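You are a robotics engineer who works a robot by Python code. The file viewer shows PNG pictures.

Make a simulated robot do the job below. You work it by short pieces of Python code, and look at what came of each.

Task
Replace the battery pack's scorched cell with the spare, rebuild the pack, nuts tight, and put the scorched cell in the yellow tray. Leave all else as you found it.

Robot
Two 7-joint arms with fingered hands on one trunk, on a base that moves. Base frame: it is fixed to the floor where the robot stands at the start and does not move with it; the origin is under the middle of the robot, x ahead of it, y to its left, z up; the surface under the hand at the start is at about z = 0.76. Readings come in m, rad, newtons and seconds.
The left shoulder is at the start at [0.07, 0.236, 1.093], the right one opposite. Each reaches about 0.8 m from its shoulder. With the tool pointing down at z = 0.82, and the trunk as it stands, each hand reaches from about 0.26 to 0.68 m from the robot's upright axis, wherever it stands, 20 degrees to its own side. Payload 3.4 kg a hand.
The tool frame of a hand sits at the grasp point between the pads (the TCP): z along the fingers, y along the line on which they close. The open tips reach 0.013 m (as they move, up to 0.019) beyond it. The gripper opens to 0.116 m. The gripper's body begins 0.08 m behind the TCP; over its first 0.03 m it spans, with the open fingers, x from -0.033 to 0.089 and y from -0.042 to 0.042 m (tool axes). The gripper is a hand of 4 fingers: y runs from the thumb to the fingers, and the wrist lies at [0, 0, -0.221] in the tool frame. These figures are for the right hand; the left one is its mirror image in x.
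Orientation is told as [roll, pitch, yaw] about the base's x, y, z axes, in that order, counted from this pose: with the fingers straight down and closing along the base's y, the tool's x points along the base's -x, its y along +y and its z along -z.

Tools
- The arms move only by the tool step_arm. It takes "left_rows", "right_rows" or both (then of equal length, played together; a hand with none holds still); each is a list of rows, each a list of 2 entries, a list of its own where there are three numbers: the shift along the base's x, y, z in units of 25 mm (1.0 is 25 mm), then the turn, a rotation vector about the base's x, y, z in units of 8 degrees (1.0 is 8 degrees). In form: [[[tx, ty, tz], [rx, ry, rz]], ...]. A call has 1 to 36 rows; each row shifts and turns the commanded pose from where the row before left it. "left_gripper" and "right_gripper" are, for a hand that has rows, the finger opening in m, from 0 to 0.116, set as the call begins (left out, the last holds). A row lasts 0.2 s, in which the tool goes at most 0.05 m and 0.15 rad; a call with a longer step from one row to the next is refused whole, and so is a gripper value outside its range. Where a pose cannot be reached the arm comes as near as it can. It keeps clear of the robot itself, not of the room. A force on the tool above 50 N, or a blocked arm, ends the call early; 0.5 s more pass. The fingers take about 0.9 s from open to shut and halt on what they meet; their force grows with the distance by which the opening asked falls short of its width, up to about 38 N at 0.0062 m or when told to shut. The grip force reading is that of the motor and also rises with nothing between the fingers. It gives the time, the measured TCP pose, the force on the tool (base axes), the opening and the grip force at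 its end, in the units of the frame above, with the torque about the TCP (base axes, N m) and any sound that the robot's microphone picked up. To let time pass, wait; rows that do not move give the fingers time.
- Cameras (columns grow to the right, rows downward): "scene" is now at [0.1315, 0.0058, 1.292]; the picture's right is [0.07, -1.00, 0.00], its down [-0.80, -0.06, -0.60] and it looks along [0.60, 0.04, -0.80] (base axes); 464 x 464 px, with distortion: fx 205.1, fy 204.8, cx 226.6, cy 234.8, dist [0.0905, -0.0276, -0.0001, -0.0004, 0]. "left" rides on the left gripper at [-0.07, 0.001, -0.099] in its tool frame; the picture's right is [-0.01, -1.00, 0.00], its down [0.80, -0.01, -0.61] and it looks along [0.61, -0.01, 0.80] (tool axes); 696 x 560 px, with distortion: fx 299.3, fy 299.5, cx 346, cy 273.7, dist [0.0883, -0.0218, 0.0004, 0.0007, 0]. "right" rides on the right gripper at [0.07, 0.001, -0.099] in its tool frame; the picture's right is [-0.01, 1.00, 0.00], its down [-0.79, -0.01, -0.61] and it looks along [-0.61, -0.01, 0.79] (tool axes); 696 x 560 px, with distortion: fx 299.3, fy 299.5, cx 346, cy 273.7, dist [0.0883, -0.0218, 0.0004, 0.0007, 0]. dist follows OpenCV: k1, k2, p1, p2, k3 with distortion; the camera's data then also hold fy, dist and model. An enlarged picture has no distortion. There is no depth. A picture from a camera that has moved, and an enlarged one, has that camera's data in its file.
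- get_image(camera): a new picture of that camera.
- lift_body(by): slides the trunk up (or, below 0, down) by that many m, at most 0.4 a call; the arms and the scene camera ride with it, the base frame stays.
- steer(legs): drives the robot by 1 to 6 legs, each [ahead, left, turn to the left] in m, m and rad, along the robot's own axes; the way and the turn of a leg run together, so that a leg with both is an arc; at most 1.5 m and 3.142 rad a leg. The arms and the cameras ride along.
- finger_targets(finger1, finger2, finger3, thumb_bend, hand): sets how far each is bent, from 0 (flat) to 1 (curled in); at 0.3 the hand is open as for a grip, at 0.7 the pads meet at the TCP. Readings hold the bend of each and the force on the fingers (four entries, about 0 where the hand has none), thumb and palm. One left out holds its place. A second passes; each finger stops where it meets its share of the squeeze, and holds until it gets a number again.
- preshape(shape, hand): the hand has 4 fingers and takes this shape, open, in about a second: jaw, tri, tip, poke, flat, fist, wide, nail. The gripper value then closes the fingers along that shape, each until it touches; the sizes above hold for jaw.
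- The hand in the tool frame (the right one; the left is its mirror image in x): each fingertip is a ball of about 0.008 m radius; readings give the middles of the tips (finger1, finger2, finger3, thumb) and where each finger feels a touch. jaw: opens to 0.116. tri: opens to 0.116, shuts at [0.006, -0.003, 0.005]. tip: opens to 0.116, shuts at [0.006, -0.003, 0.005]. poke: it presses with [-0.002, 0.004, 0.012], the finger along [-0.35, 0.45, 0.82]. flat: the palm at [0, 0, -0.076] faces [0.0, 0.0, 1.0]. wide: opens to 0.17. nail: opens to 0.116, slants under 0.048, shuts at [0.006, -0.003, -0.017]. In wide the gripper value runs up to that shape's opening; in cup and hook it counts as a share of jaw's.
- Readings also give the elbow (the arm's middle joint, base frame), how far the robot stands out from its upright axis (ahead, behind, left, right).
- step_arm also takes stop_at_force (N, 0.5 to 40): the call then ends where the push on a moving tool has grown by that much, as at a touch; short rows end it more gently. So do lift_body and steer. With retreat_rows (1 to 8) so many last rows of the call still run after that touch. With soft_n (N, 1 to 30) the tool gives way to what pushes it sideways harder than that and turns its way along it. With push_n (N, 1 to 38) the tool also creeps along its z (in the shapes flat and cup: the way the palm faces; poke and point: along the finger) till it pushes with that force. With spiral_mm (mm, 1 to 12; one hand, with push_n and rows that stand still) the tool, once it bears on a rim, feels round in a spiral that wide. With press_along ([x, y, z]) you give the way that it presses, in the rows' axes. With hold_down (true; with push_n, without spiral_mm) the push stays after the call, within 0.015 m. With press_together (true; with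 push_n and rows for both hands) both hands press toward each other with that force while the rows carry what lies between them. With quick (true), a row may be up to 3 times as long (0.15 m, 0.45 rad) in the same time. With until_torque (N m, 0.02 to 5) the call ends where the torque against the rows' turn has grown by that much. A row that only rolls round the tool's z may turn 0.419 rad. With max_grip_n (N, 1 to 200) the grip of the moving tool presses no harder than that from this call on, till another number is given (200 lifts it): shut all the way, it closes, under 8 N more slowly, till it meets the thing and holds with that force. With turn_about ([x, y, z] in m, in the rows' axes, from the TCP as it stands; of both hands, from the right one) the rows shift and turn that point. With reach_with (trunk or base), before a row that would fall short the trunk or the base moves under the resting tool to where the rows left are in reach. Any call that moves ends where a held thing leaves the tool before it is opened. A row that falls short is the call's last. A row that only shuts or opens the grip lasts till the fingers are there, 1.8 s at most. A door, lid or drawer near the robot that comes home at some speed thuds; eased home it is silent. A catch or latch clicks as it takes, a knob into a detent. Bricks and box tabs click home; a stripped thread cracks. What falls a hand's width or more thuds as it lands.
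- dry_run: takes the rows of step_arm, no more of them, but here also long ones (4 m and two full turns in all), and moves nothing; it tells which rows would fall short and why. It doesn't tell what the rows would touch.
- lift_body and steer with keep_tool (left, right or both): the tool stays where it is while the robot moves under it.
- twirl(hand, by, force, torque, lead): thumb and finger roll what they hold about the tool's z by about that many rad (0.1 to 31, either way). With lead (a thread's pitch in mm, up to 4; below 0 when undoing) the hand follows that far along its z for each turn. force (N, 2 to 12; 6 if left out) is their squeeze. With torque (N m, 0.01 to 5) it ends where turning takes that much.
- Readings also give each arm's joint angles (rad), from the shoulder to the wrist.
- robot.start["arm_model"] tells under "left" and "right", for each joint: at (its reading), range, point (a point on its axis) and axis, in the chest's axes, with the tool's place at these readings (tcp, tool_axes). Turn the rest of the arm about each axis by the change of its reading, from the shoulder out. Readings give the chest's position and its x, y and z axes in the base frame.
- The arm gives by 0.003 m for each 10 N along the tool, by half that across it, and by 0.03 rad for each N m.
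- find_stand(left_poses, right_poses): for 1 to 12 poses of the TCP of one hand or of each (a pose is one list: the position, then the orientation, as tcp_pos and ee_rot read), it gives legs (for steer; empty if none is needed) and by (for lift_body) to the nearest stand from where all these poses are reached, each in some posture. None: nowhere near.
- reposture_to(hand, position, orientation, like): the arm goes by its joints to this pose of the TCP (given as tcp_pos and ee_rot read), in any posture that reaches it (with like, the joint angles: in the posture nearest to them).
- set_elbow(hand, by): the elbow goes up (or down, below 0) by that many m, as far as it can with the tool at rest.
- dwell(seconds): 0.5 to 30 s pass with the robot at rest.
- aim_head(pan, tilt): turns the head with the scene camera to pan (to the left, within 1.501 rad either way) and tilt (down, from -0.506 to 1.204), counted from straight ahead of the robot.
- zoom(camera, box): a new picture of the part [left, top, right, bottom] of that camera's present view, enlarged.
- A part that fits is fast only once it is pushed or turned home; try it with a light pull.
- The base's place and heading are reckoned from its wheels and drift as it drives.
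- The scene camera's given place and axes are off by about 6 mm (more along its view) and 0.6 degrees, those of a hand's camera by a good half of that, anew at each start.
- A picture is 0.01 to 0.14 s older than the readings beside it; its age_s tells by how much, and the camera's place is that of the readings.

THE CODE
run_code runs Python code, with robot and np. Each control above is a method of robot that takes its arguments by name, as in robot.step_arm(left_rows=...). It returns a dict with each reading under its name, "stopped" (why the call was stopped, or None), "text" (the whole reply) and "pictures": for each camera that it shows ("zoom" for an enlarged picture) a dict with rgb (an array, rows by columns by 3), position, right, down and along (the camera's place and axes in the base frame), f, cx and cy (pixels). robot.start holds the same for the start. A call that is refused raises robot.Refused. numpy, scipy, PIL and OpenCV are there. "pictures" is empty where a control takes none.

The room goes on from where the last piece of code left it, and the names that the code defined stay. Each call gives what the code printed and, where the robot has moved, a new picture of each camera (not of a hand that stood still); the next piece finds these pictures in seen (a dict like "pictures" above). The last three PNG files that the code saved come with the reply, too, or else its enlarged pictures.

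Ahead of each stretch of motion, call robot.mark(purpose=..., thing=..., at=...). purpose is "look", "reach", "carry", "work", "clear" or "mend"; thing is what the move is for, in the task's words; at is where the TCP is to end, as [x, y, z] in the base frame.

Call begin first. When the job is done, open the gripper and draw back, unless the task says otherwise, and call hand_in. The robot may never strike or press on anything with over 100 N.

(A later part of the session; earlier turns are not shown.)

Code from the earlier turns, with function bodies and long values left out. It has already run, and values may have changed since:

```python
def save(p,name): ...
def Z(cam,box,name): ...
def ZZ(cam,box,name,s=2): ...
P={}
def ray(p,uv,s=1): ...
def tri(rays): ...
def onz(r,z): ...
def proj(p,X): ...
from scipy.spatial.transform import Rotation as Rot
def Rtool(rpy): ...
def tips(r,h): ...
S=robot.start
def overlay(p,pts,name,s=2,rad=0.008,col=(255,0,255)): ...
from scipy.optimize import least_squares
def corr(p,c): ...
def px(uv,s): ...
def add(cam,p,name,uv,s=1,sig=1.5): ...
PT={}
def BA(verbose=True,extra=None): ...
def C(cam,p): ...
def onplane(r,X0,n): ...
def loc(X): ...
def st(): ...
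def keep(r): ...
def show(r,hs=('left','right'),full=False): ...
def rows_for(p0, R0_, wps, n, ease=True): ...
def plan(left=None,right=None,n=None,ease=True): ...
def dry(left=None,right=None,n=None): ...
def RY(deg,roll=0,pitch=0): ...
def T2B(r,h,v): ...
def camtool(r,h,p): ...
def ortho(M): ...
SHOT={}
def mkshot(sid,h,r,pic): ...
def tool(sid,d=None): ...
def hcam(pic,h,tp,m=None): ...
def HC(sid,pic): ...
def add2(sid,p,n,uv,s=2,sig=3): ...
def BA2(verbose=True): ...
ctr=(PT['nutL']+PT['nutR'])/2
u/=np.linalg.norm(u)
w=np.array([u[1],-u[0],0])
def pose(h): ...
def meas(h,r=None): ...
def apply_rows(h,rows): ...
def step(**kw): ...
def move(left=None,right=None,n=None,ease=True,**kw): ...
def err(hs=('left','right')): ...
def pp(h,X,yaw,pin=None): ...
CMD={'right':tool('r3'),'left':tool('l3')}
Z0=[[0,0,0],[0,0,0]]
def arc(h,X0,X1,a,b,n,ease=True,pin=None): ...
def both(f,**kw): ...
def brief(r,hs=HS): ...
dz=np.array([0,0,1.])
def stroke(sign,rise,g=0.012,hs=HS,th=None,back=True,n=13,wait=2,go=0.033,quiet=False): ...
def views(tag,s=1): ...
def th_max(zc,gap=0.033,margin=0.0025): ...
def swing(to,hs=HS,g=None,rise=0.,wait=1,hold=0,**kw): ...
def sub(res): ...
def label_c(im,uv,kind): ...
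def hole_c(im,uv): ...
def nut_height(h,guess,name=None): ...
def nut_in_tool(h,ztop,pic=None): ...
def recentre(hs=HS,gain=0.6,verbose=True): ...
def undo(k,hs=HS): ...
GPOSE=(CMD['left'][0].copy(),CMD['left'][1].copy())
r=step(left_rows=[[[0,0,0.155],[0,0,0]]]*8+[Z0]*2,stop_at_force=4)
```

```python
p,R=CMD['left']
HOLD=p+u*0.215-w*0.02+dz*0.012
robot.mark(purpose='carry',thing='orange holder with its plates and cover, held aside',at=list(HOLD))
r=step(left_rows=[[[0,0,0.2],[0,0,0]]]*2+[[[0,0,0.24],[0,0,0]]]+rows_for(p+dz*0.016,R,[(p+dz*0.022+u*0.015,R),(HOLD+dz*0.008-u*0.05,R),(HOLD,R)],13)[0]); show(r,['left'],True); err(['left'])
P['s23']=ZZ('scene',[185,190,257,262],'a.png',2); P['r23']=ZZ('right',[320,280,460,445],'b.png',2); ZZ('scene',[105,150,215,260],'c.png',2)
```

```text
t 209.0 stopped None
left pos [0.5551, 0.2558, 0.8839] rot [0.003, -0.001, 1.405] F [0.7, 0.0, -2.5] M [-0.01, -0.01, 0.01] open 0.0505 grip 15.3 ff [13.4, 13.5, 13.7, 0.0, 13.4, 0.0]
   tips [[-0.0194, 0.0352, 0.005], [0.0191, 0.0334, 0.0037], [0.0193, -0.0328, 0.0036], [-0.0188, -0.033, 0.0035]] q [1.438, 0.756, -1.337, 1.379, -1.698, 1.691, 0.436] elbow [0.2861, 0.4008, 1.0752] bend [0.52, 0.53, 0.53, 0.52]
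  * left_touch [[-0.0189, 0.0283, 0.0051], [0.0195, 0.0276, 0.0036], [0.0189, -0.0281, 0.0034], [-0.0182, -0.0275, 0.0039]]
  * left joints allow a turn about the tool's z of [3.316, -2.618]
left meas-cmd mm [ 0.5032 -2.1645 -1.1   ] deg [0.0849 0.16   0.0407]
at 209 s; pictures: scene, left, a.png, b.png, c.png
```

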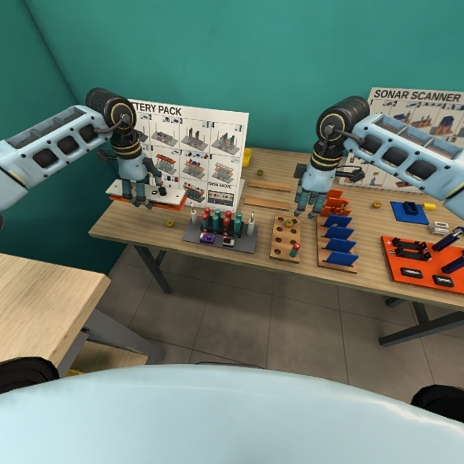

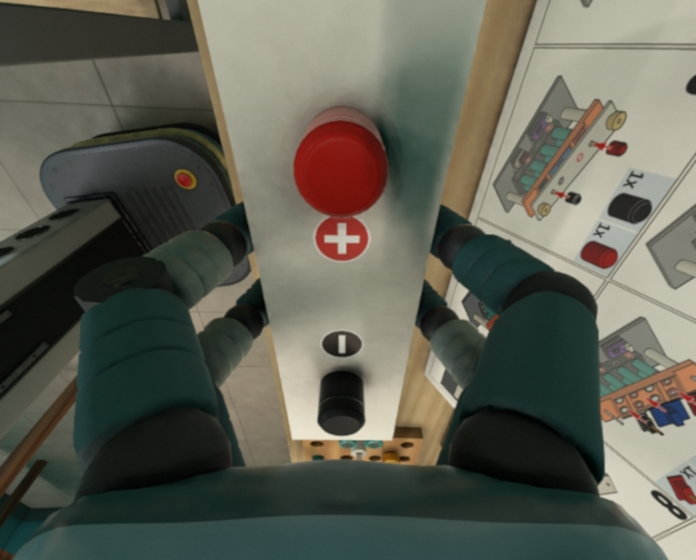

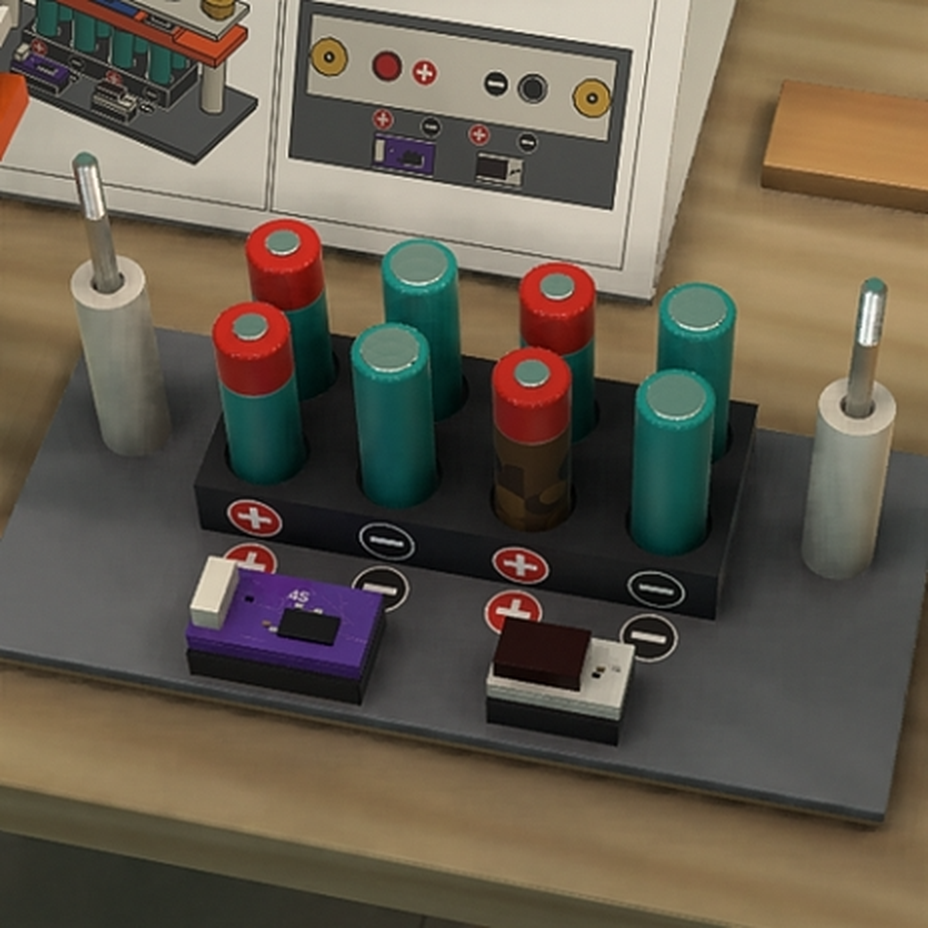

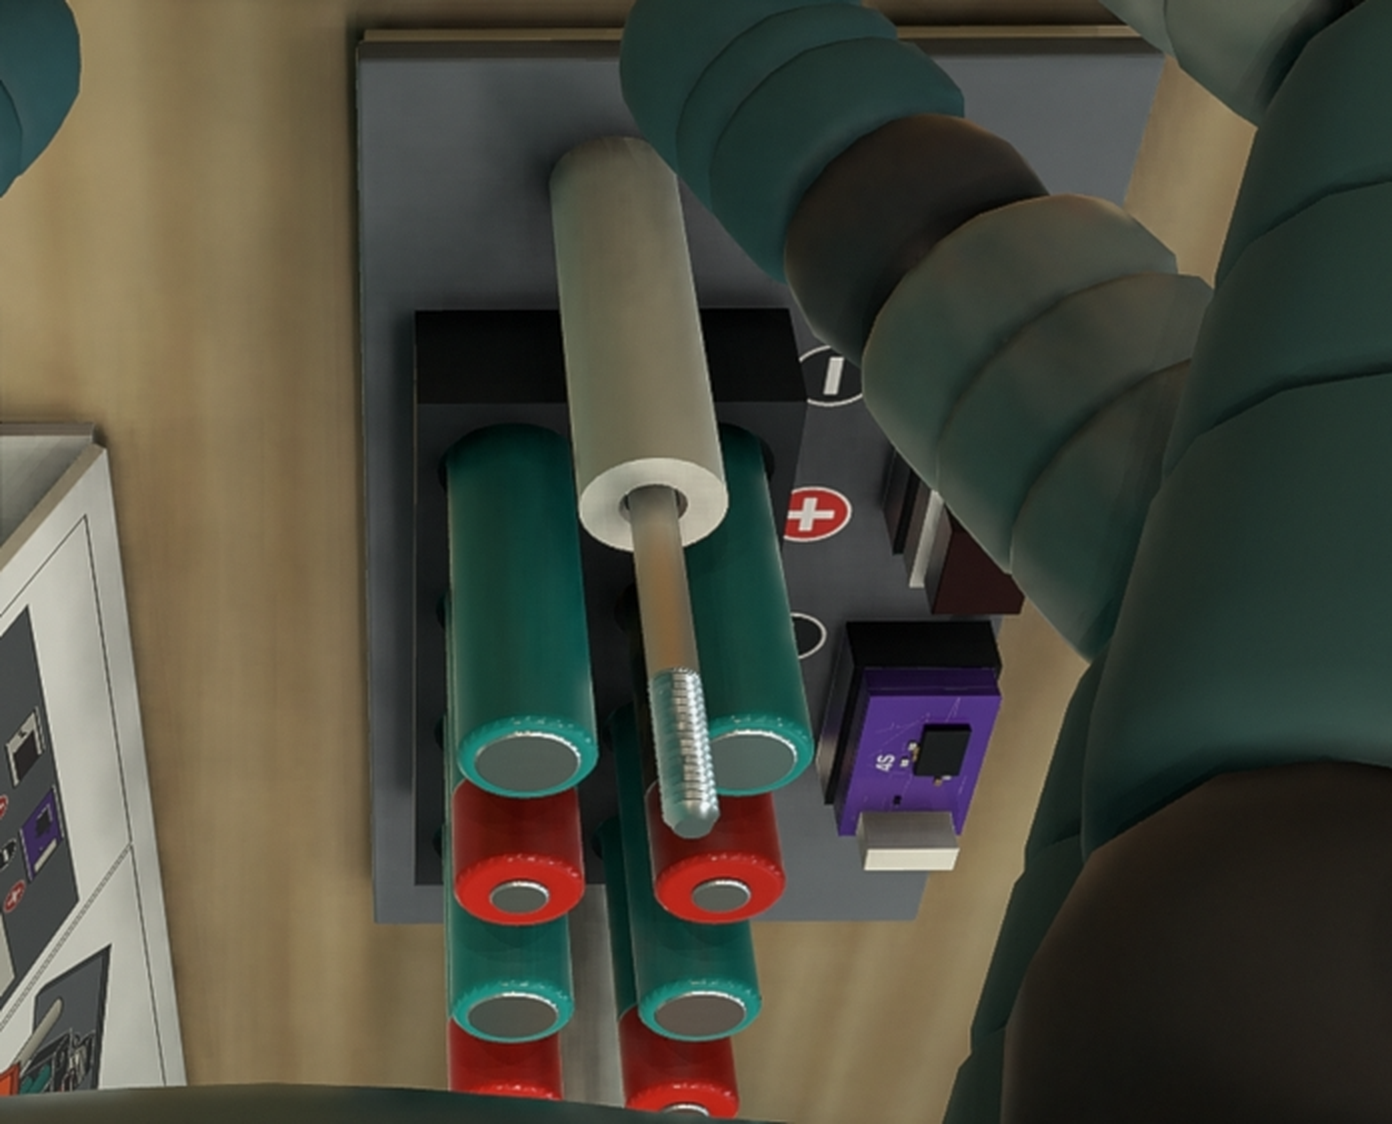

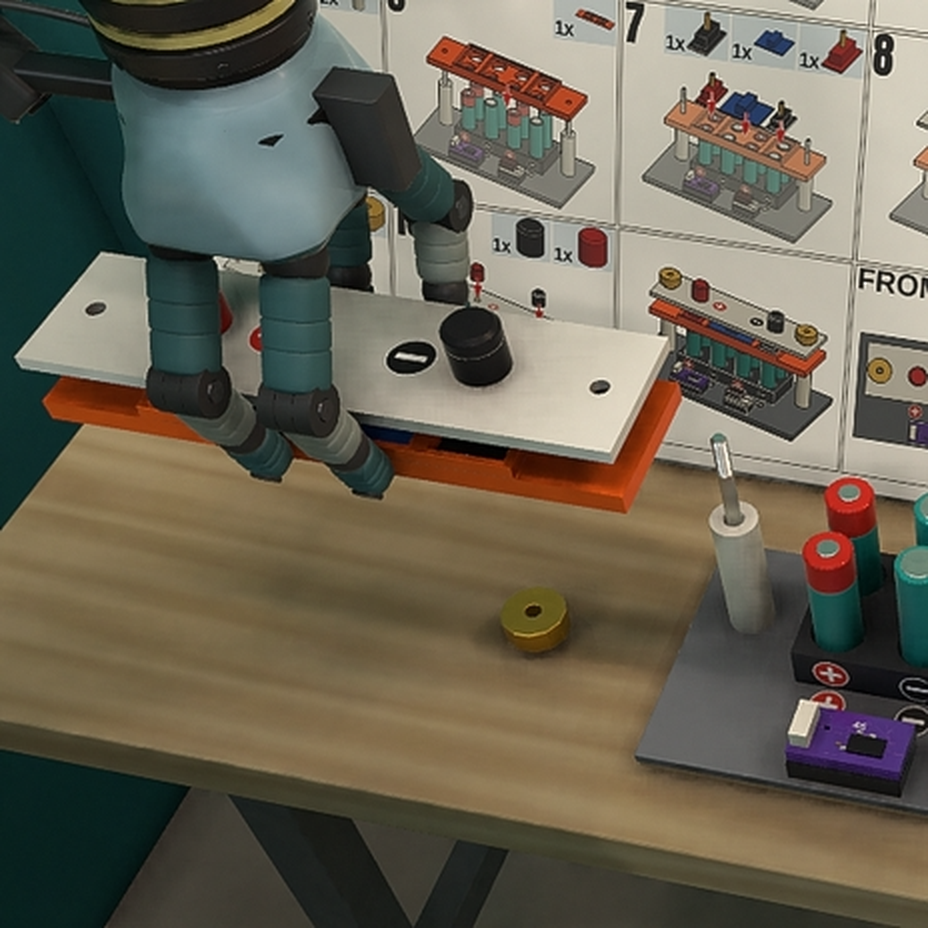

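```python
mkshot('r23','right',st(),P['r23']); cr=HC('r23',P['r23']); cs=C('scene',P['s23'])
def loc(X): return np.array([(X-ctr)@u,(X-ctr)@w,X[2]])
CS={'F1':((250,326),None),'F2':((389,349),(701,1015)),'F3':((532,373),(722,895)),'F4':((675,397),(745,760)),'B1':((283,242),None),'B2':((419,264),(512,1015)),'B3':((557,286),(518,897)),'B4':((697,310),(527,762)),'rodR':((874,284),(691,823)),'rodL':((85,158),None),'baseFR':((884,813),None),'baseBR':(None,(359,57))}
for k,(a,b) in CS.items():
    if a and b: X,e=tri([ray(cs,a,2),ray(cr,b,2)]); print(k,X,loc(X),np.round(e,4))
    elif a: z={'rodL':0.8675,'baseFR':0.7692}.get(k,0.835); X=onz(ray(cs,a,2),z); print(k,'scene only',X,loc(X))
    else: X=onz(ray(cr,b,2),0.7692); print(k,'right only',X,loc(X))
print('block top',loc(tri([ray(cs,(757,405),2),ray(cr,(415,403),2)])[0]),loc(tri([ray(cs,(720,579),2),ray(cr,(806,402),2)])[0]))
# finger geometry from r3 (gap 0.035) : distal joint ball, plane x=-0.019 / +0.019
c0=hcam(P['r3'],'right',(np.zeros(3),np.eye(3)))
for uv in [(1318,880),(72,885)]: print('distal joint',onplane(ray(c0,uv,2),np.array([-0.019,0,0]),np.array([1.,0,0])))
c0=hcam(seen['right'] if 'right' in seen else S['pictures']['right'],'right',(np.zeros(3),np.eye(3)))
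c0=hcam(S['pictures']['right'],'right',(np.zeros(3),np.eye(3)))
for uv in [(529,268),(437,237),(147,282)]: print('joint',onplane(ray(c0,uv),np.array([0.019+(0.011 if uv[0]==529 else 0),0,0]),np.array([1.,0,0])))
```

```text
F1 scene only [0.5327 0.0949 0.835 ] [ 0.0506 -0.0139  0.835 ]
F2 [0.5279 0.0616 0.8339] [ 0.0169 -0.0132  0.8339] [0.0003 0.0003]
F3 [0.5223 0.0277 0.8338] [-0.0174 -0.0131  0.8338] [0.0003 0.0003]
F4 [ 0.5169 -0.0056  0.8338] [-0.0512 -0.0129  0.8338] [0.0003 0.0003]
B1 scene only [0.5603 0.0903 0.835 ] [0.0506 0.014  0.835 ]
B2 [0.5557 0.0569 0.8337] [0.0169 0.015  0.8337] [0.0003 0.0003]
B3 [0.5503 0.0234 0.8337] [-0.017   0.0153  0.8337] [0.0002 0.0002]
B4 [ 0.5446 -0.0101  0.8336] [-0.051   0.0152  0.8336] [0.0001 0.0001]
rodR [ 0.5242 -0.0484  0.8662] [-0.0922  0.0014  0.8662] [0.0004 0.0004]
rodL scene only [0.5534 0.1328 0.8675] [0.0913 0.0001 0.8675]
baseFR scene only [ 0.4475 -0.0587  0.7692] [-0.115  -0.0725  0.7692]
baseBR right only [ 0.555  -0.078   0.7692] [-0.1163  0.0367  0.7692]
block top [-0.066   0.0293  0.7866] [-0.0666 -0.0268  0.787 ]
distal joint [-0.019   0.0338 -0.0109]
distal joint [-0.019  -0.0337 -0.0112]
joint [ 0.03    0.0438 -0.0453]
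joint [ 0.019   0.0333 -0.0127]
joint [ 0.019  -0.0508 -0.0365]
at 209 s; pictures: none, as the robot has not moved
```

```python
ctr2=ctr+w*0.0008
def L2B(a,b,z): X=ctr2+u*a+w*b; X[2]=z; return X
CELL=L2B(-0.017,-0.014,0.834); print(CELL)
others=[L2B(a,b,0.834) for a in (-0.051,-0.017,0.017,0.051) for b in (-0.014,0.014) if (a,b)!=(-0.017,-0.014)]
def finger_pts(gap,sx,sy):
    y=gap/2+0.008; sl=np.radians(27+(0.035-gap)*330)
    p0=np.array([0.019*sx,sy*y,0.005]); p1=p0+0.018*np.array([0,sy*np.sin(sl),-np.cos(sl)]); p2=p1+0.033*np.array([0,sy*np.sin(sl-0.1),-np.cos(sl-0.1)])
    t=np.linspace(0,1,7)[:,None]
    return np.vstack([p0+(p1-p0)*t,p1+(p2-p1)*t]),np.r_[0.008+0.0015*t[:,0],0.0095+0.0015*t[:,0]]
def cyl_d(Q,top,r):
    dr=np.linalg.norm(Q[:,:2]-top[:2],axis=1)-r; dzz=Q[:,2]-top[2]
    return np.where(dzz>0,np.where(dr>0,np.hypot(dr,dzz),dzz),dr)
PIN1=np.array([0.019,0,0.005])
def Rg(yaw,tilt): return RY(yaw)@Rot.from_euler('y',tilt,degrees=True).as_matrix()
def clear(yaw,tilt,depth,gap):
    R=Rg(yaw,tilt); p=CELL-dz*depth-R@PIN1; out=[]
    for sx,sy in ((1,1),(1,-1),(-1,1),(-1,-1)):
        Q,rad=finger_pts(gap,sx,sy); Q=p+Q@R.T
        d=min((cyl_d(Q,o,0.0092)-rad).min() for o in others)
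        d=min(d,(cyl_d(Q,L2B(-0.092,0,0.867),0.003)-rad).min()); out.append(d)
    return np.array(out)
print('unused pair height per tilt +20',(Rg(30,20)@np.array([-0.038,0,0]))[2])
for tilt in (0,-15,-20,-25,-30):
    for yaw in (20,25,30,35,40):
        print(tilt,yaw,np.round(clear(yaw,tilt,0.006,0.026)*1000,1),end='; ')
    print()
print(Rg(30,-25))
```

```text
[0.5223 0.0282 0.834 ]
unused pair height per tilt +20 -0.01299676544637541
0 20 [ -0.5  -0.5 -11.1  -1.8]; 0 25 [ 1.6  0.2 -7.3 -1.4]; 0 30 [ 3.8 -0.  -3.5 -0.5]; 0 35 [ 6.   0.2 -3.5  0.8]; 0 40 [ 8.2  0.7 -5.4  2.3]; 
-15 20 [ 1.2 -2.5 -4.2 -1.6]; -15 25 [ 3.2 -0.6 -3.9 -1.4]; -15 30 [ 5.1  0.  -1.7 -0.7]; -15 35 [ 6.9 -0.3 -2.4  0.5]; -15 40 [ 8.7 -0.2 -3.8  2.1]; 
-20 20 [ 1.6 -3.3 -1.   0.2]; -20 25 [ 3.3 -1.4 -0.8  0.3]; -20 30 [5.1 0.  0.9 0.8]; -20 35 [ 6.9 -0.5 -0.3  1.6]; -20 40 [ 8.7 -0.6 -1.   2.9]; 
-25 20 [ 1.6 -4.2  2.1  2.6]; -25 25 [ 3.3 -2.3  2.4  2.6]; -25 30 [ 5.1 -0.2  3.1  2.8]; -25 35 [ 6.9 -0.7  2.2  3.4]; -25 40 [ 8.7 -1.   2.1  4.3]; 
-30 20 [ 1.6 -5.   5.   5.1]; -30 25 [ 3.3 -3.2  5.5  5.1]; -30 30 [ 5.1 -1.2  5.4  5.2]; -30 35 [ 6.9 -1.   5.   5.6]; -30 40 [ 8.7 -1.5  5.   6.1]; 
[[-0.7849 -0.5     0.366 ]
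 [-0.4532  0.866   0.2113]
 [-0.4226  0.     -0.9063]]
at 209 s; pictures: none, as the robot has not moved
```

```python
for yaw in (28,30,32,34): print(yaw,np.round(clear(yaw,-25,0.0055,0.024)*1000,1))
P['r24']=robot.zoom(camera='right',box=[240,120,540,270])['pictures']['zoom']; save(P['r24'],'b.png')
P['s24']=ZZ('scene',[262,205,322,265],'c.png',2)
RG=Rg(31,-25)
def gp(X,R=None): R=RG if R is None else R; return np.array(X,float)-R@PIN1,R
DEP=0.0055
W=[gp(CELL+np.array([-0.012,-0.075,0.062])),gp(CELL+dz*0.022)]
dry(right=W+[gp(CELL-dz*DEP),gp(CELL+dz*0.08)],n=30)
robot.mark(purpose='reach',thing='scorched cell',at=list(gp(CELL-dz*DEP)[0]))
r=move(right=W,right_gripper=0.024,n=13); show(r,['right'],True); err(['right'])
P['r25']=ZZ('right',[230,110,460,300],'a.png',2); mkshot('r25','right',r,P['r25'])
print((proj(HC('r25',P['r25']),CELL)+.5)*2-.5)
```

```text
28 [ 4.7 -0.9  3.3  3.1]
30 [ 5.3 -0.   3.7  3.2]
32 [6.  0.6 3.3 3.4]
34 [6.7 0.3 2.9 3.7]
every row is in reach
right fingertips at the last pose, as now bent (base frame): [[0.51, 0.05, 0.913], [0.539, 0.068, 0.93], [0.566, 0.023, 0.93], [0.537, 0.005, 0.914]]
t 212.9 stopped None
right pos [0.5357, 0.0354, 0.8682] rot [0.0, -0.434, 0.541] F [-0.8, -0.7, -0.7] M [0.04, 0.0, -0.01] open 0.0235 grip 0.1 ff [0.1, 0.0, 0.0, 0.0, 0.1, 0.0]
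   tips [[0.0194, 0.0205, 0.0039], [-0.0192, 0.0204, 0.0052], [-0.0194, -0.0204, 0.0047], [0.0194, -0.0207, 0.0043]] q [1.372, 0.318, -1.424, 1.604, -2.053, 1.333, 2.318] elbow [0.3345, -0.2945, 1.0498] bend [0.62, 0.62, 0.62, 0.62]
  * left_touch [[-0.0194, 0.0277, 0.006], [0.0192, 0.0279, 0.0036], [0.0185, -0.0282, 0.004], [-0.0178, -0.0287, 0.0041]]
  * right joints allow a turn about the tool's z of [1.222, -5.411]
right meas-cmd mm [-0.512  -0.5592 -0.8613] deg [-0.0688  0.1145 -0.003 ]
[690.4938 362.2582]
at 213 s; pictures: scene, right, b.png, c.png, a.png
```

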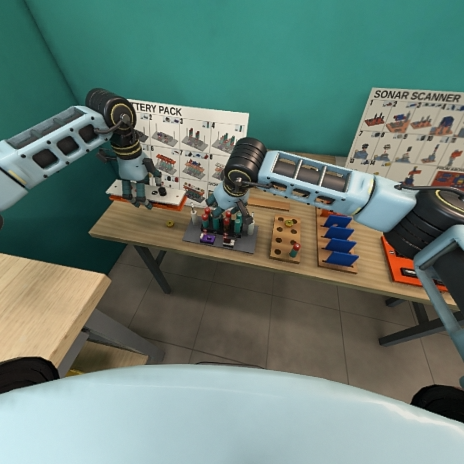

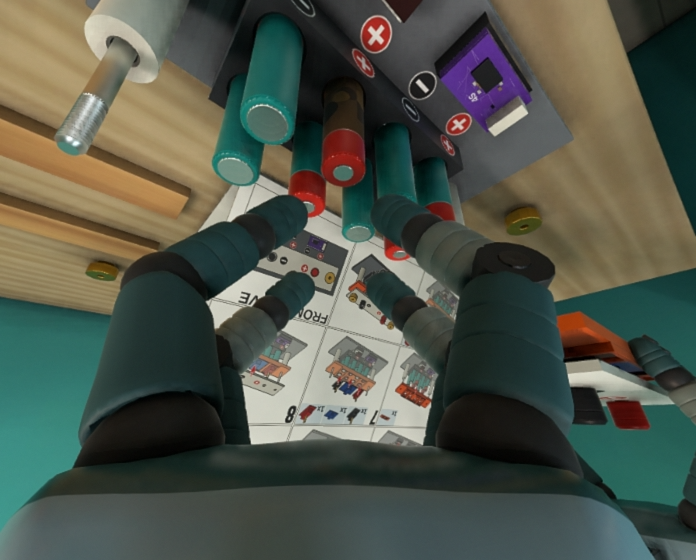

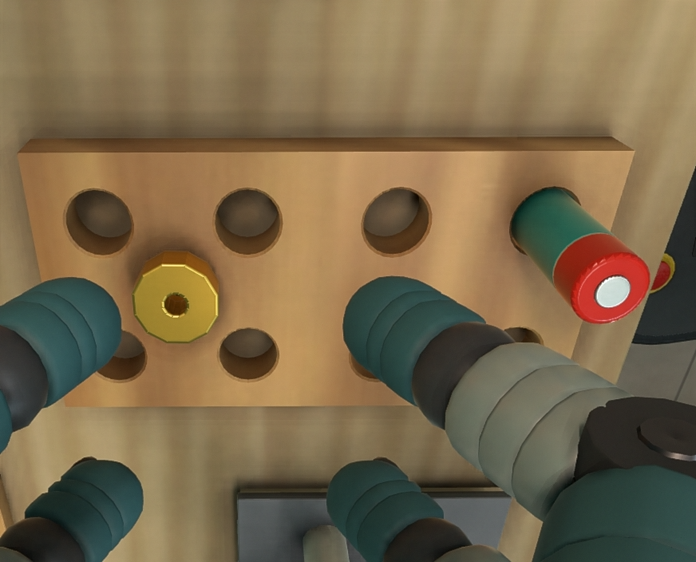

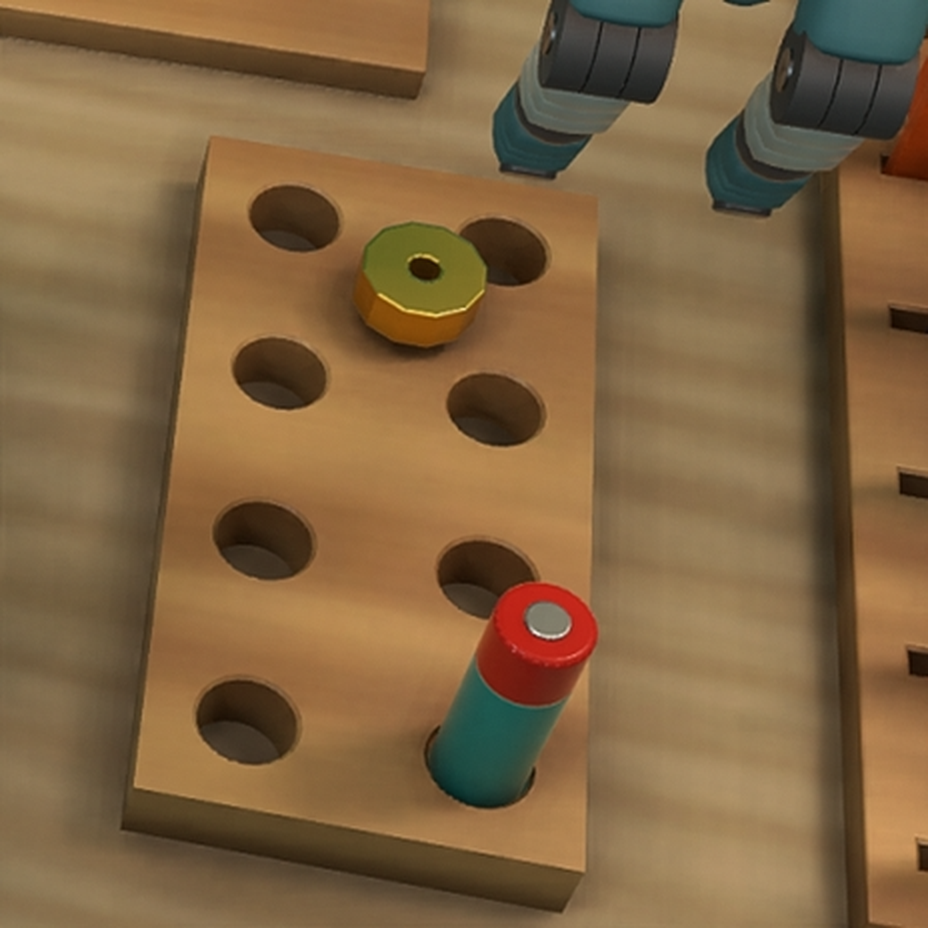

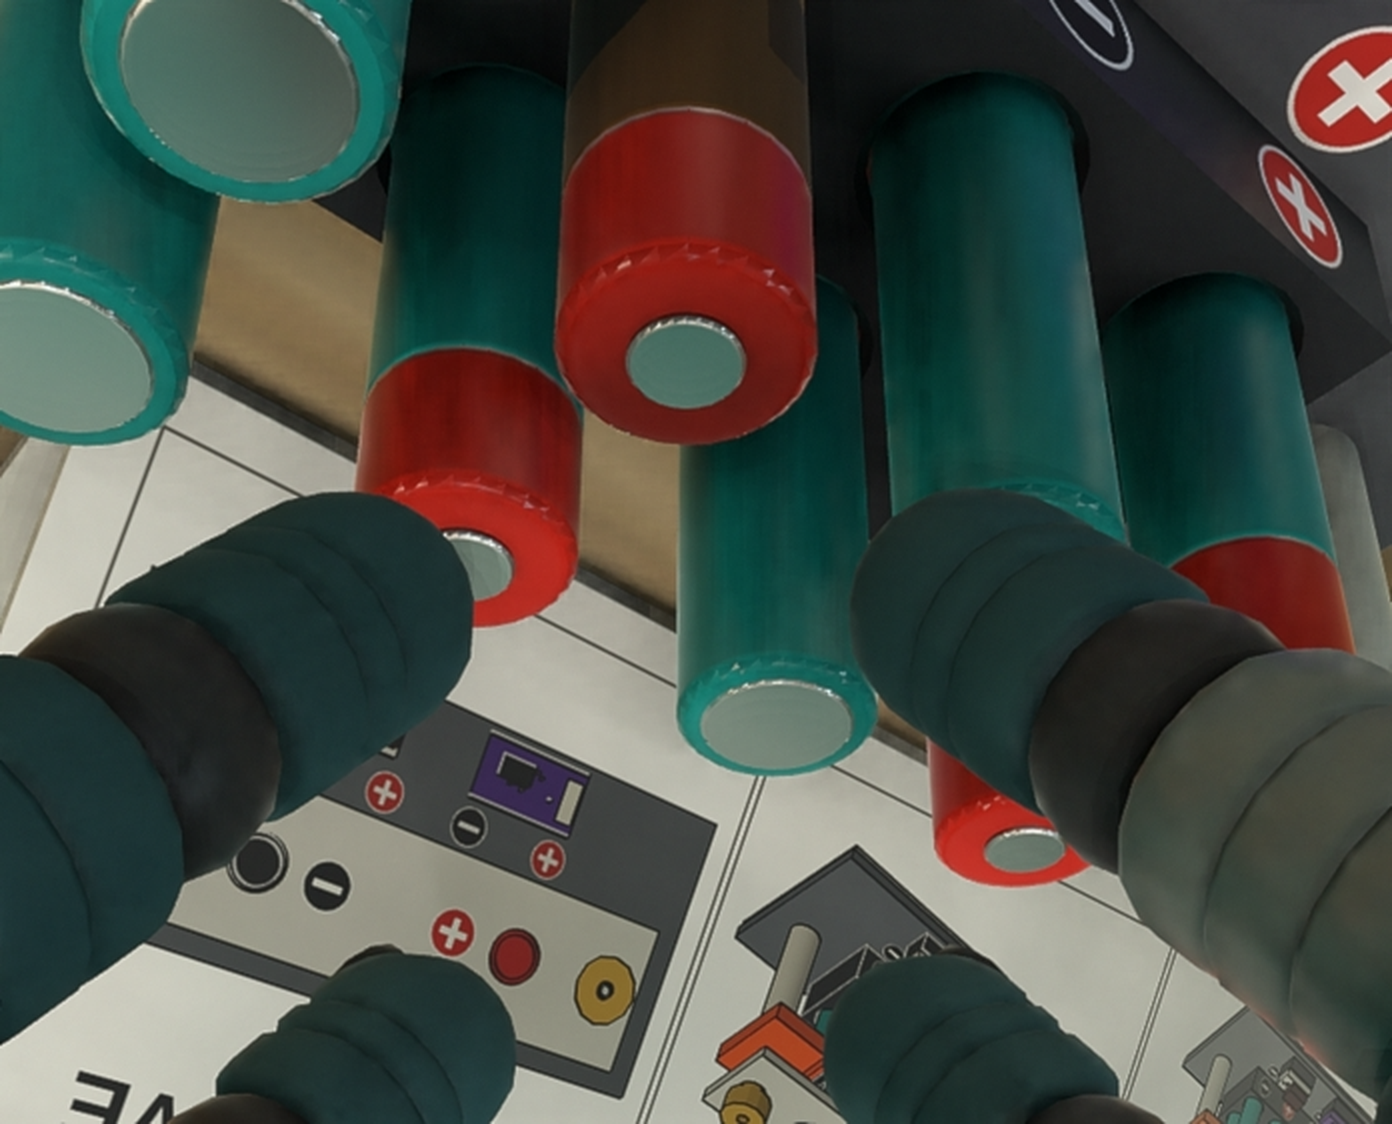

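```python
def pnp(sid,items,sp=0.0012,sr=0.002):
    h=SHOT[sid]['h']
    def f(d):
        tp=tool(sid,d); r=list(d[:3]/sp)+list(d[3:]/sr)
        for pic,X,uv,s,sig in items: r+=list((proj(hcam(pic,h,tp),X)-px(uv,s))*s/sig)
        return np.array(r)
    s=least_squares(f,np.zeros(6),x_scale=1e-3); SHOT[sid]['d']=s.x
    print('pnp d',s.x[:3]*1000,np.degrees(s.x[3:]),'res',np.round(s.fun[6:],1)); return tool(sid)
tp=pnp('r25',[(P['r25'],CELL,(686,363),2,2),(P['r25'],L2B(0.017,0.014,0.834),(776,725),2,6),(P['r25'],L2B(0.051,0.014,0.834),(1025,850),2,6),(P['r25'],L2B(-0.051,-0.014,0.834),(238,82),2,6),(seen['right'],L2B(-0.051,0.014,0.834),(234,170),1,1.2)])
print('true-cmd',(tp[0]-CMD['right'][0])*1000)
CMD['right']=(tp[0],CMD['right'][1])
DEP=0.0062
off=RG@np.array([0,0.0006,0])
r=move(right=[gp(CELL-dz*DEP+off)],n=6,stop_at_force=4); show(r,['right'],True); err(['right'])
P['r26']=ZZ('right',[230,110,460,300],'a.png',2)
print((proj(hcam(P['r26'],'right',CMD['right']),CELL)+.5)*2-.5)
```

```text
pnp d [ 0.2324  0.5364 -0.5647] [ 0.0181 -0.0124 -0.0083] res [-0.3 -0.  -0.1  0.2 -0.2  0.3  0.2 -0.7  1.1  0.5]
true-cmd [ 1.0827 -1.1205 -1.1125]
t 214.6 stopped None
right pos [0.5357, 0.0383, 0.8412] rot [0.0, -0.434, 0.541] F [-0.3, -0.3, 0.0] M [0.0, -0.01, 0.0] open 0.0235 grip 0.0 ff [0.1, 0.0, 0.0, 0.0, 0.0, 0.1]
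   tips [[0.0194, 0.0205, 0.0039], [-0.0192, 0.0204, 0.0052], [-0.0194, -0.0204, 0.0047], [0.0194, -0.0207, 0.0043]] q [1.328, 0.309, -1.456, 1.587, -2.098, 1.29, 2.327] elbow [0.3314, -0.2953, 1.0377] bend [0.62, 0.62, 0.62, 0.62]
  * left_touch [[-0.0192, 0.0283, 0.0039], [0.0189, 0.0286, 0.004], [0.0192, -0.0281, 0.004], [-0.0191, -0.0275, 0.0048]]
  * right joints allow a turn about the tool's z of [1.222, -5.411]
right meas-cmd mm [-0.2029  1.8265  0.3387] deg [-0.0688  0.1145 -0.003 ]
[649.889  684.1923]
at 215 s; pictures: scene, right, a.png
```

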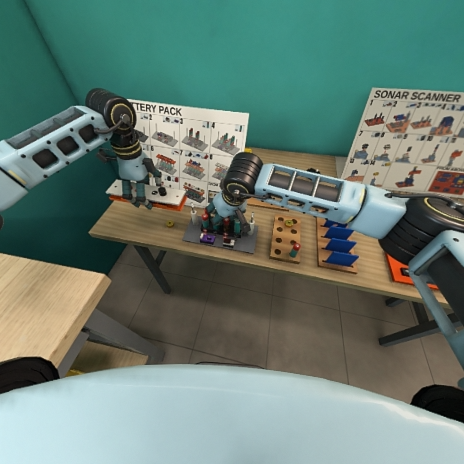

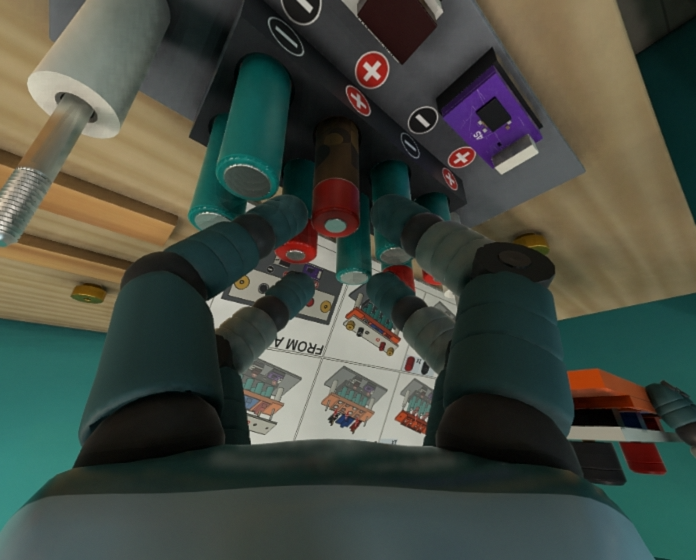

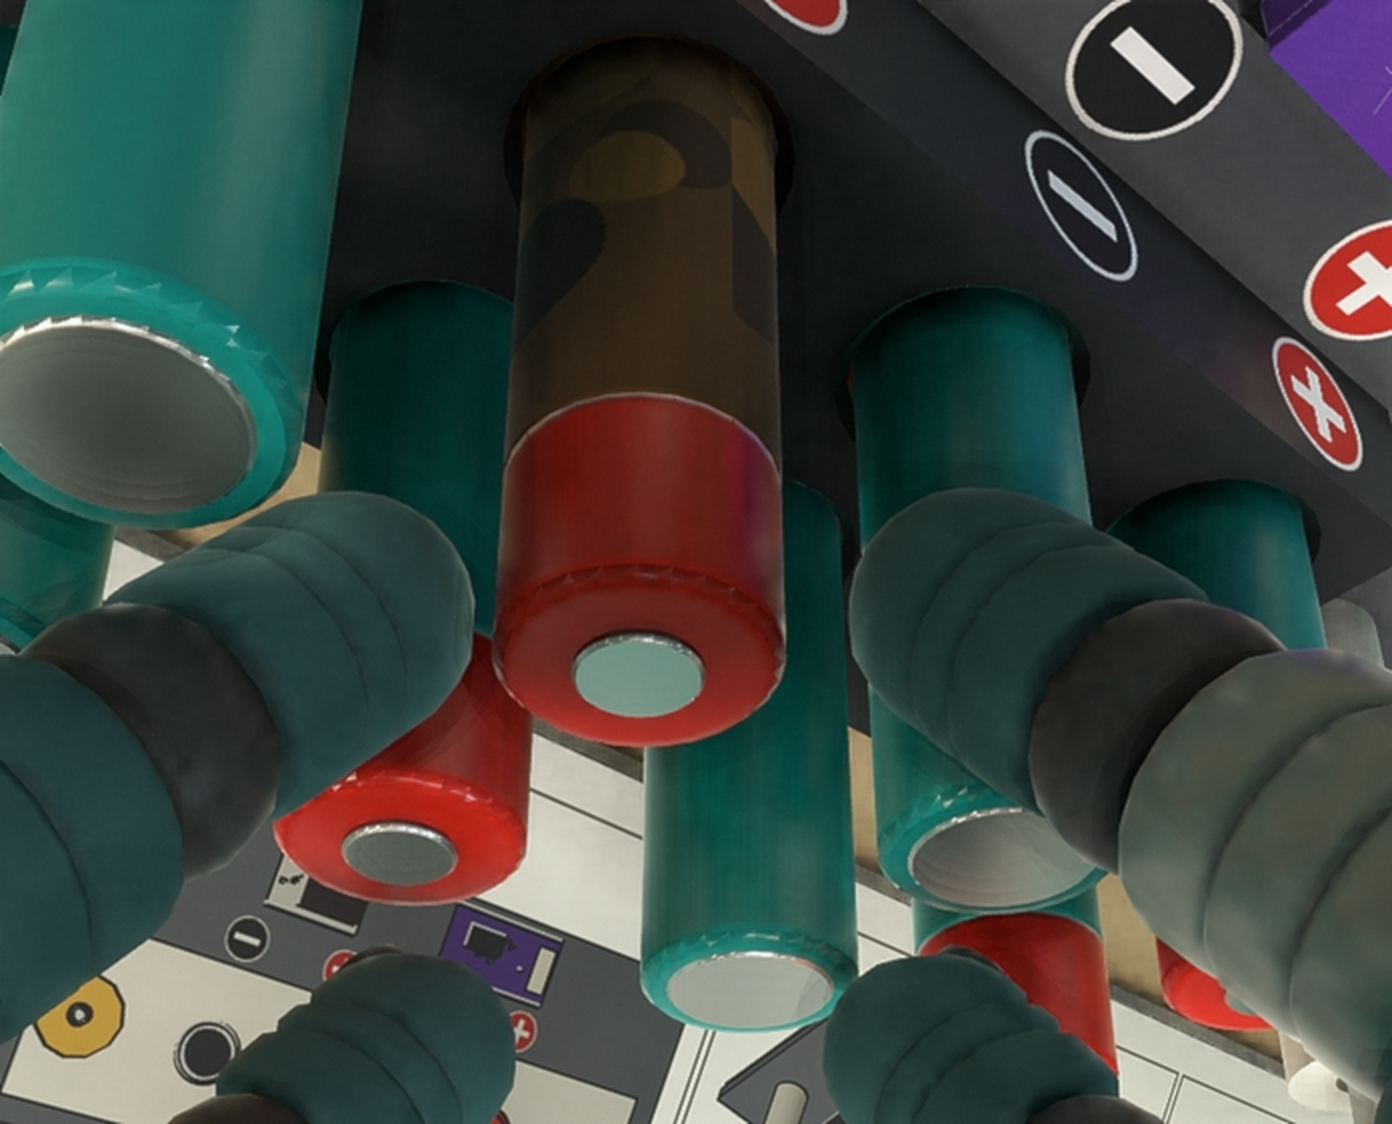

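```python
sh=RG@np.array([0,-0.0012,0])
r=step(right_rows=[[list(sh/0.025),[0,0,0]]]+[Z0]*6,right_gripper=0.010); show(r,['right'],True)
CPOSE=(CMD['right'][0].copy(),CMD['right'][1].copy()); CREAD=r
P['r27']=ZZ('right',[230,110,460,300],'a.png',1)
robot.mark(purpose='carry',thing='scorched cell, out of its socket',at=list(CPOSE[0]+dz*0.075))
r=step(right_rows=[[[0,0,0.05],[0,0,0]]]*4+[Z0]*3); show(r,['right'],True)
P['r28']=ZZ('right',[230,110,460,300],'b.png',1); ZZ('scene',[185,190,257,262],'c.png',1)
```

```text
t 216.3 stopped None
right pos [0.5365, 0.036, 0.8415] rot [0.0, -0.434, 0.541] F [0.3, 0.2, -0.3] M [0.0, -0.03, -0.01] open 0.0145 grip 14.6 ff [14.9, 0.1, 0.0, 0.0, 14.8, 0.0]
   tips [[0.019, 0.0138, 0.003], [-0.019, 0.0053, 0.0015], [-0.019, -0.0055, -0.0002], [0.0192, -0.0133, 0.0044]] q [1.328, 0.312, -1.454, 1.588, -2.098, 1.288, 2.325] elbow [0.3305, -0.2941, 1.0385] bend [0.66, 0.72, 0.72, 0.64]
  * left_mean force [-0.19, -0.13, -2.65]
  * left_touch [[-0.0196, 0.0277, 0.0034], [0.019, 0.0279, 0.0035], [0.0184, -0.0278, 0.0042], [-0.0196, -0.0281, 0.0042]]
  * right_mean force [-0.07, 0.37, 0.03]
  * right_touch [[0.0192, 0.0086, 0.0047], None, None, [0.0196, -0.0096, 0.0031]]
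  * right joints allow a turn about the tool's z of [1.222, -5.411]
t 217.8 stopped None
right pos [0.5354, 0.0363, 0.8458] rot [0.0, -0.434, 0.541] F [0.4, -0.9, -0.4] M [-0.02, -0.04, 0.02] open 0.0138 grip 11.3 ff [11.1, 0.0, 0.1, 0.0, 11.1, 0.1]
   tips [[0.019, 0.0138, 0.003], [-0.019, 0.0053, 0.0015], [-0.019, -0.0055, -0.0002], [0.0192, -0.0133, 0.0044]] q [1.337, 0.312, -1.447, 1.592, -2.091, 1.299, 2.323] elbow [0.333, -0.2918, 1.0368] bend [0.66, 0.72, 0.72, 0.64]
  * left_mean force [-0.14, -0.21, -2.76]
  * left_touch [[-0.0189, 0.0278, 0.0048], [0.0189, 0.0283, 0.0035], [0.0188, -0.0283, 0.0042], [-0.019, -0.0276, 0.0038]]
  * right_mean force [0.02, 0.04, -0.63]
  * right_touch [[0.0192, 0.0097, 0.0043], None, None, [0.0196, -0.0086, 0.0036]]
  * right joints allow a turn about the tool's z of [1.222, -5.411]
at 218 s; pictures: scene, right, a.png, b.png, c.png
```

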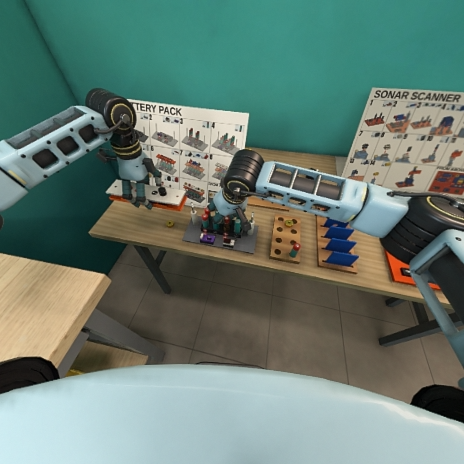

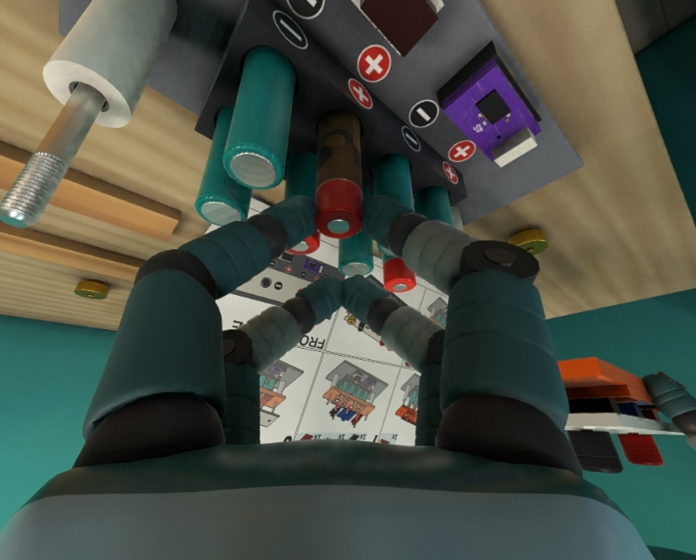

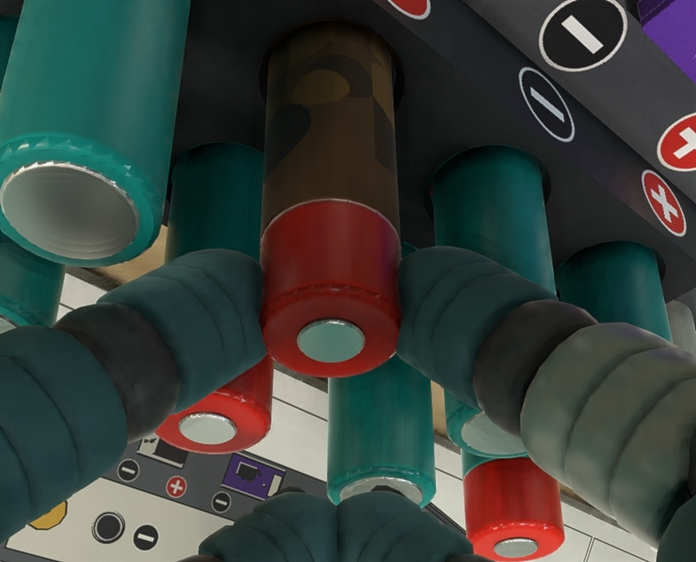

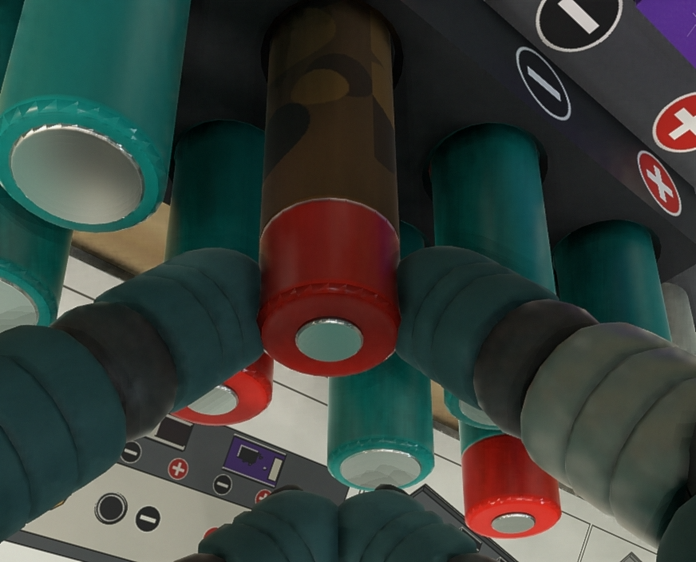

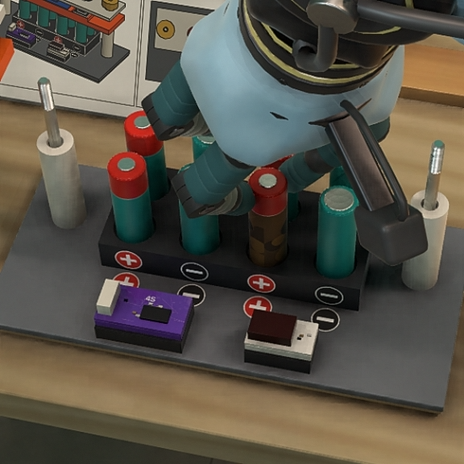

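```python
cr=HC('r23',P['r24']); cs=C('scene',P['s24'])
for n,a,b in [('h3R',(496,409),(249,222)),('h3L',(280,373),(249,354)),('h2R',(487,577),(396,221)),('spare',(548,621),(613,292)),('nut',(424,267),(176,304))]:
    X,e=tri([ray(cs,a,2),ray(cr,b)]); print(n,X,np.round(e,4),PT.get(n))
    if n=='spare': SPARE=X
    if n=='nut': PNUT_R=X
H2L=onz(ray(cs,(264,540),2),0.7754); print(H2L,PT['h2L'])
H2L=(H2L+PT['h2L'])/2
pin_now=CMD['right'][0]+RG@PIN1; print(pin_now)
LEN=0.0646-DEP
over=H2L+dz*(LEN+0.006)
robot.mark(purpose='carry',thing='scorched cell, to an empty rack hole',at=list(gp(H2L+dz*(LEN-0.016))[0]))
rows=[[[0,0,0.25],[0,0,0]],[[0,0,0.4],[0,0,0]],[[0,0,0.45],[0,0,0]]]
p1=CMD['right'][0]+dz*0.0275
W=[gp(L2B(-0.022,-0.030,0.879)),gp(L2B(-0.06,-0.048,0.882)),gp(L2B(-0.12,-0.042,0.876)),gp(over+dz*0.012+u*0.004),gp(over)]
rows+=rows_for(p1,CMD['right'][1],W,13)[0]
r=step(right_rows=rows); show(r,['right'],True); err(['right'])
P['r29']=ZZ('right',[240,50,440,250],'a.png',2); mkshot('r29','right',r,P['r29']); P['s29']=ZZ('scene',[262,205,322,265],'b.png',2)
print((proj(HC('r29',P['r29']),H2L)+.5)*2-.5)
```

```text
h3R [ 0.5321 -0.1873  0.7754] [0.0002 0.0002] [ 0.5318 -0.187   0.7754]
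h3L [ 0.5396 -0.1436  0.7748] [0.0003 0.0003] [ 0.539  -0.1435  0.7754]
h2R [ 0.4893 -0.18    0.775 ] [0.0004 0.0004] None
spare [ 0.4456 -0.1723  0.8241] [0. 0.] [ 0.4459 -0.1723  0.8219]
nut [ 0.5567 -0.172   0.7906] [0.0005 0.0005] None
[ 0.4961 -0.136   0.7754] [ 0.4958 -0.1361  0.7754]
[0.5226 0.0277 0.8328]
t 221.5 stopped None
right pos [0.5087, -0.1272, 0.8516] rot [0.0, -0.436, 0.538] F [0.1, -0.8, -0.5] M [0.01, -0.01, 0.0] open 0.0131 grip 8.1 ff [8.1, 0.0, 0.0, 0.0, 8.1, 0.1]
   tips [[0.019, 0.0138, 0.003], [-0.019, 0.0069, 0.0016], [-0.019, -0.0055, -0.0002], [0.0192, -0.0155, 0.0041]] q [1.272, 0.888, -1.368, 1.995, -1.988, 1.246, 2.145] elbow [0.257, -0.4314, 1.047] bend [0.66, 0.71, 0.72, 0.65]
  * left_touch [[-0.019, 0.0283, 0.0036], [0.0187, 0.0286, 0.0042], [0.0183, -0.0283, 0.0041], [-0.0196, -0.0277, 0.0046]]
  * right_touch [[0.0183, 0.0086, 0.0037], None, None, [0.0183, -0.0091, 0.0034]]
  * right joints allow a turn about the tool's z of [0.873, -5.236]
right meas-cmd mm [-1.2086  1.0743 -1.2799] deg [-0.0098  0.0163 -0.1749]
[688.2673 296.053 ]
at 222 s; pictures: scene, right, a.png, b.png
```

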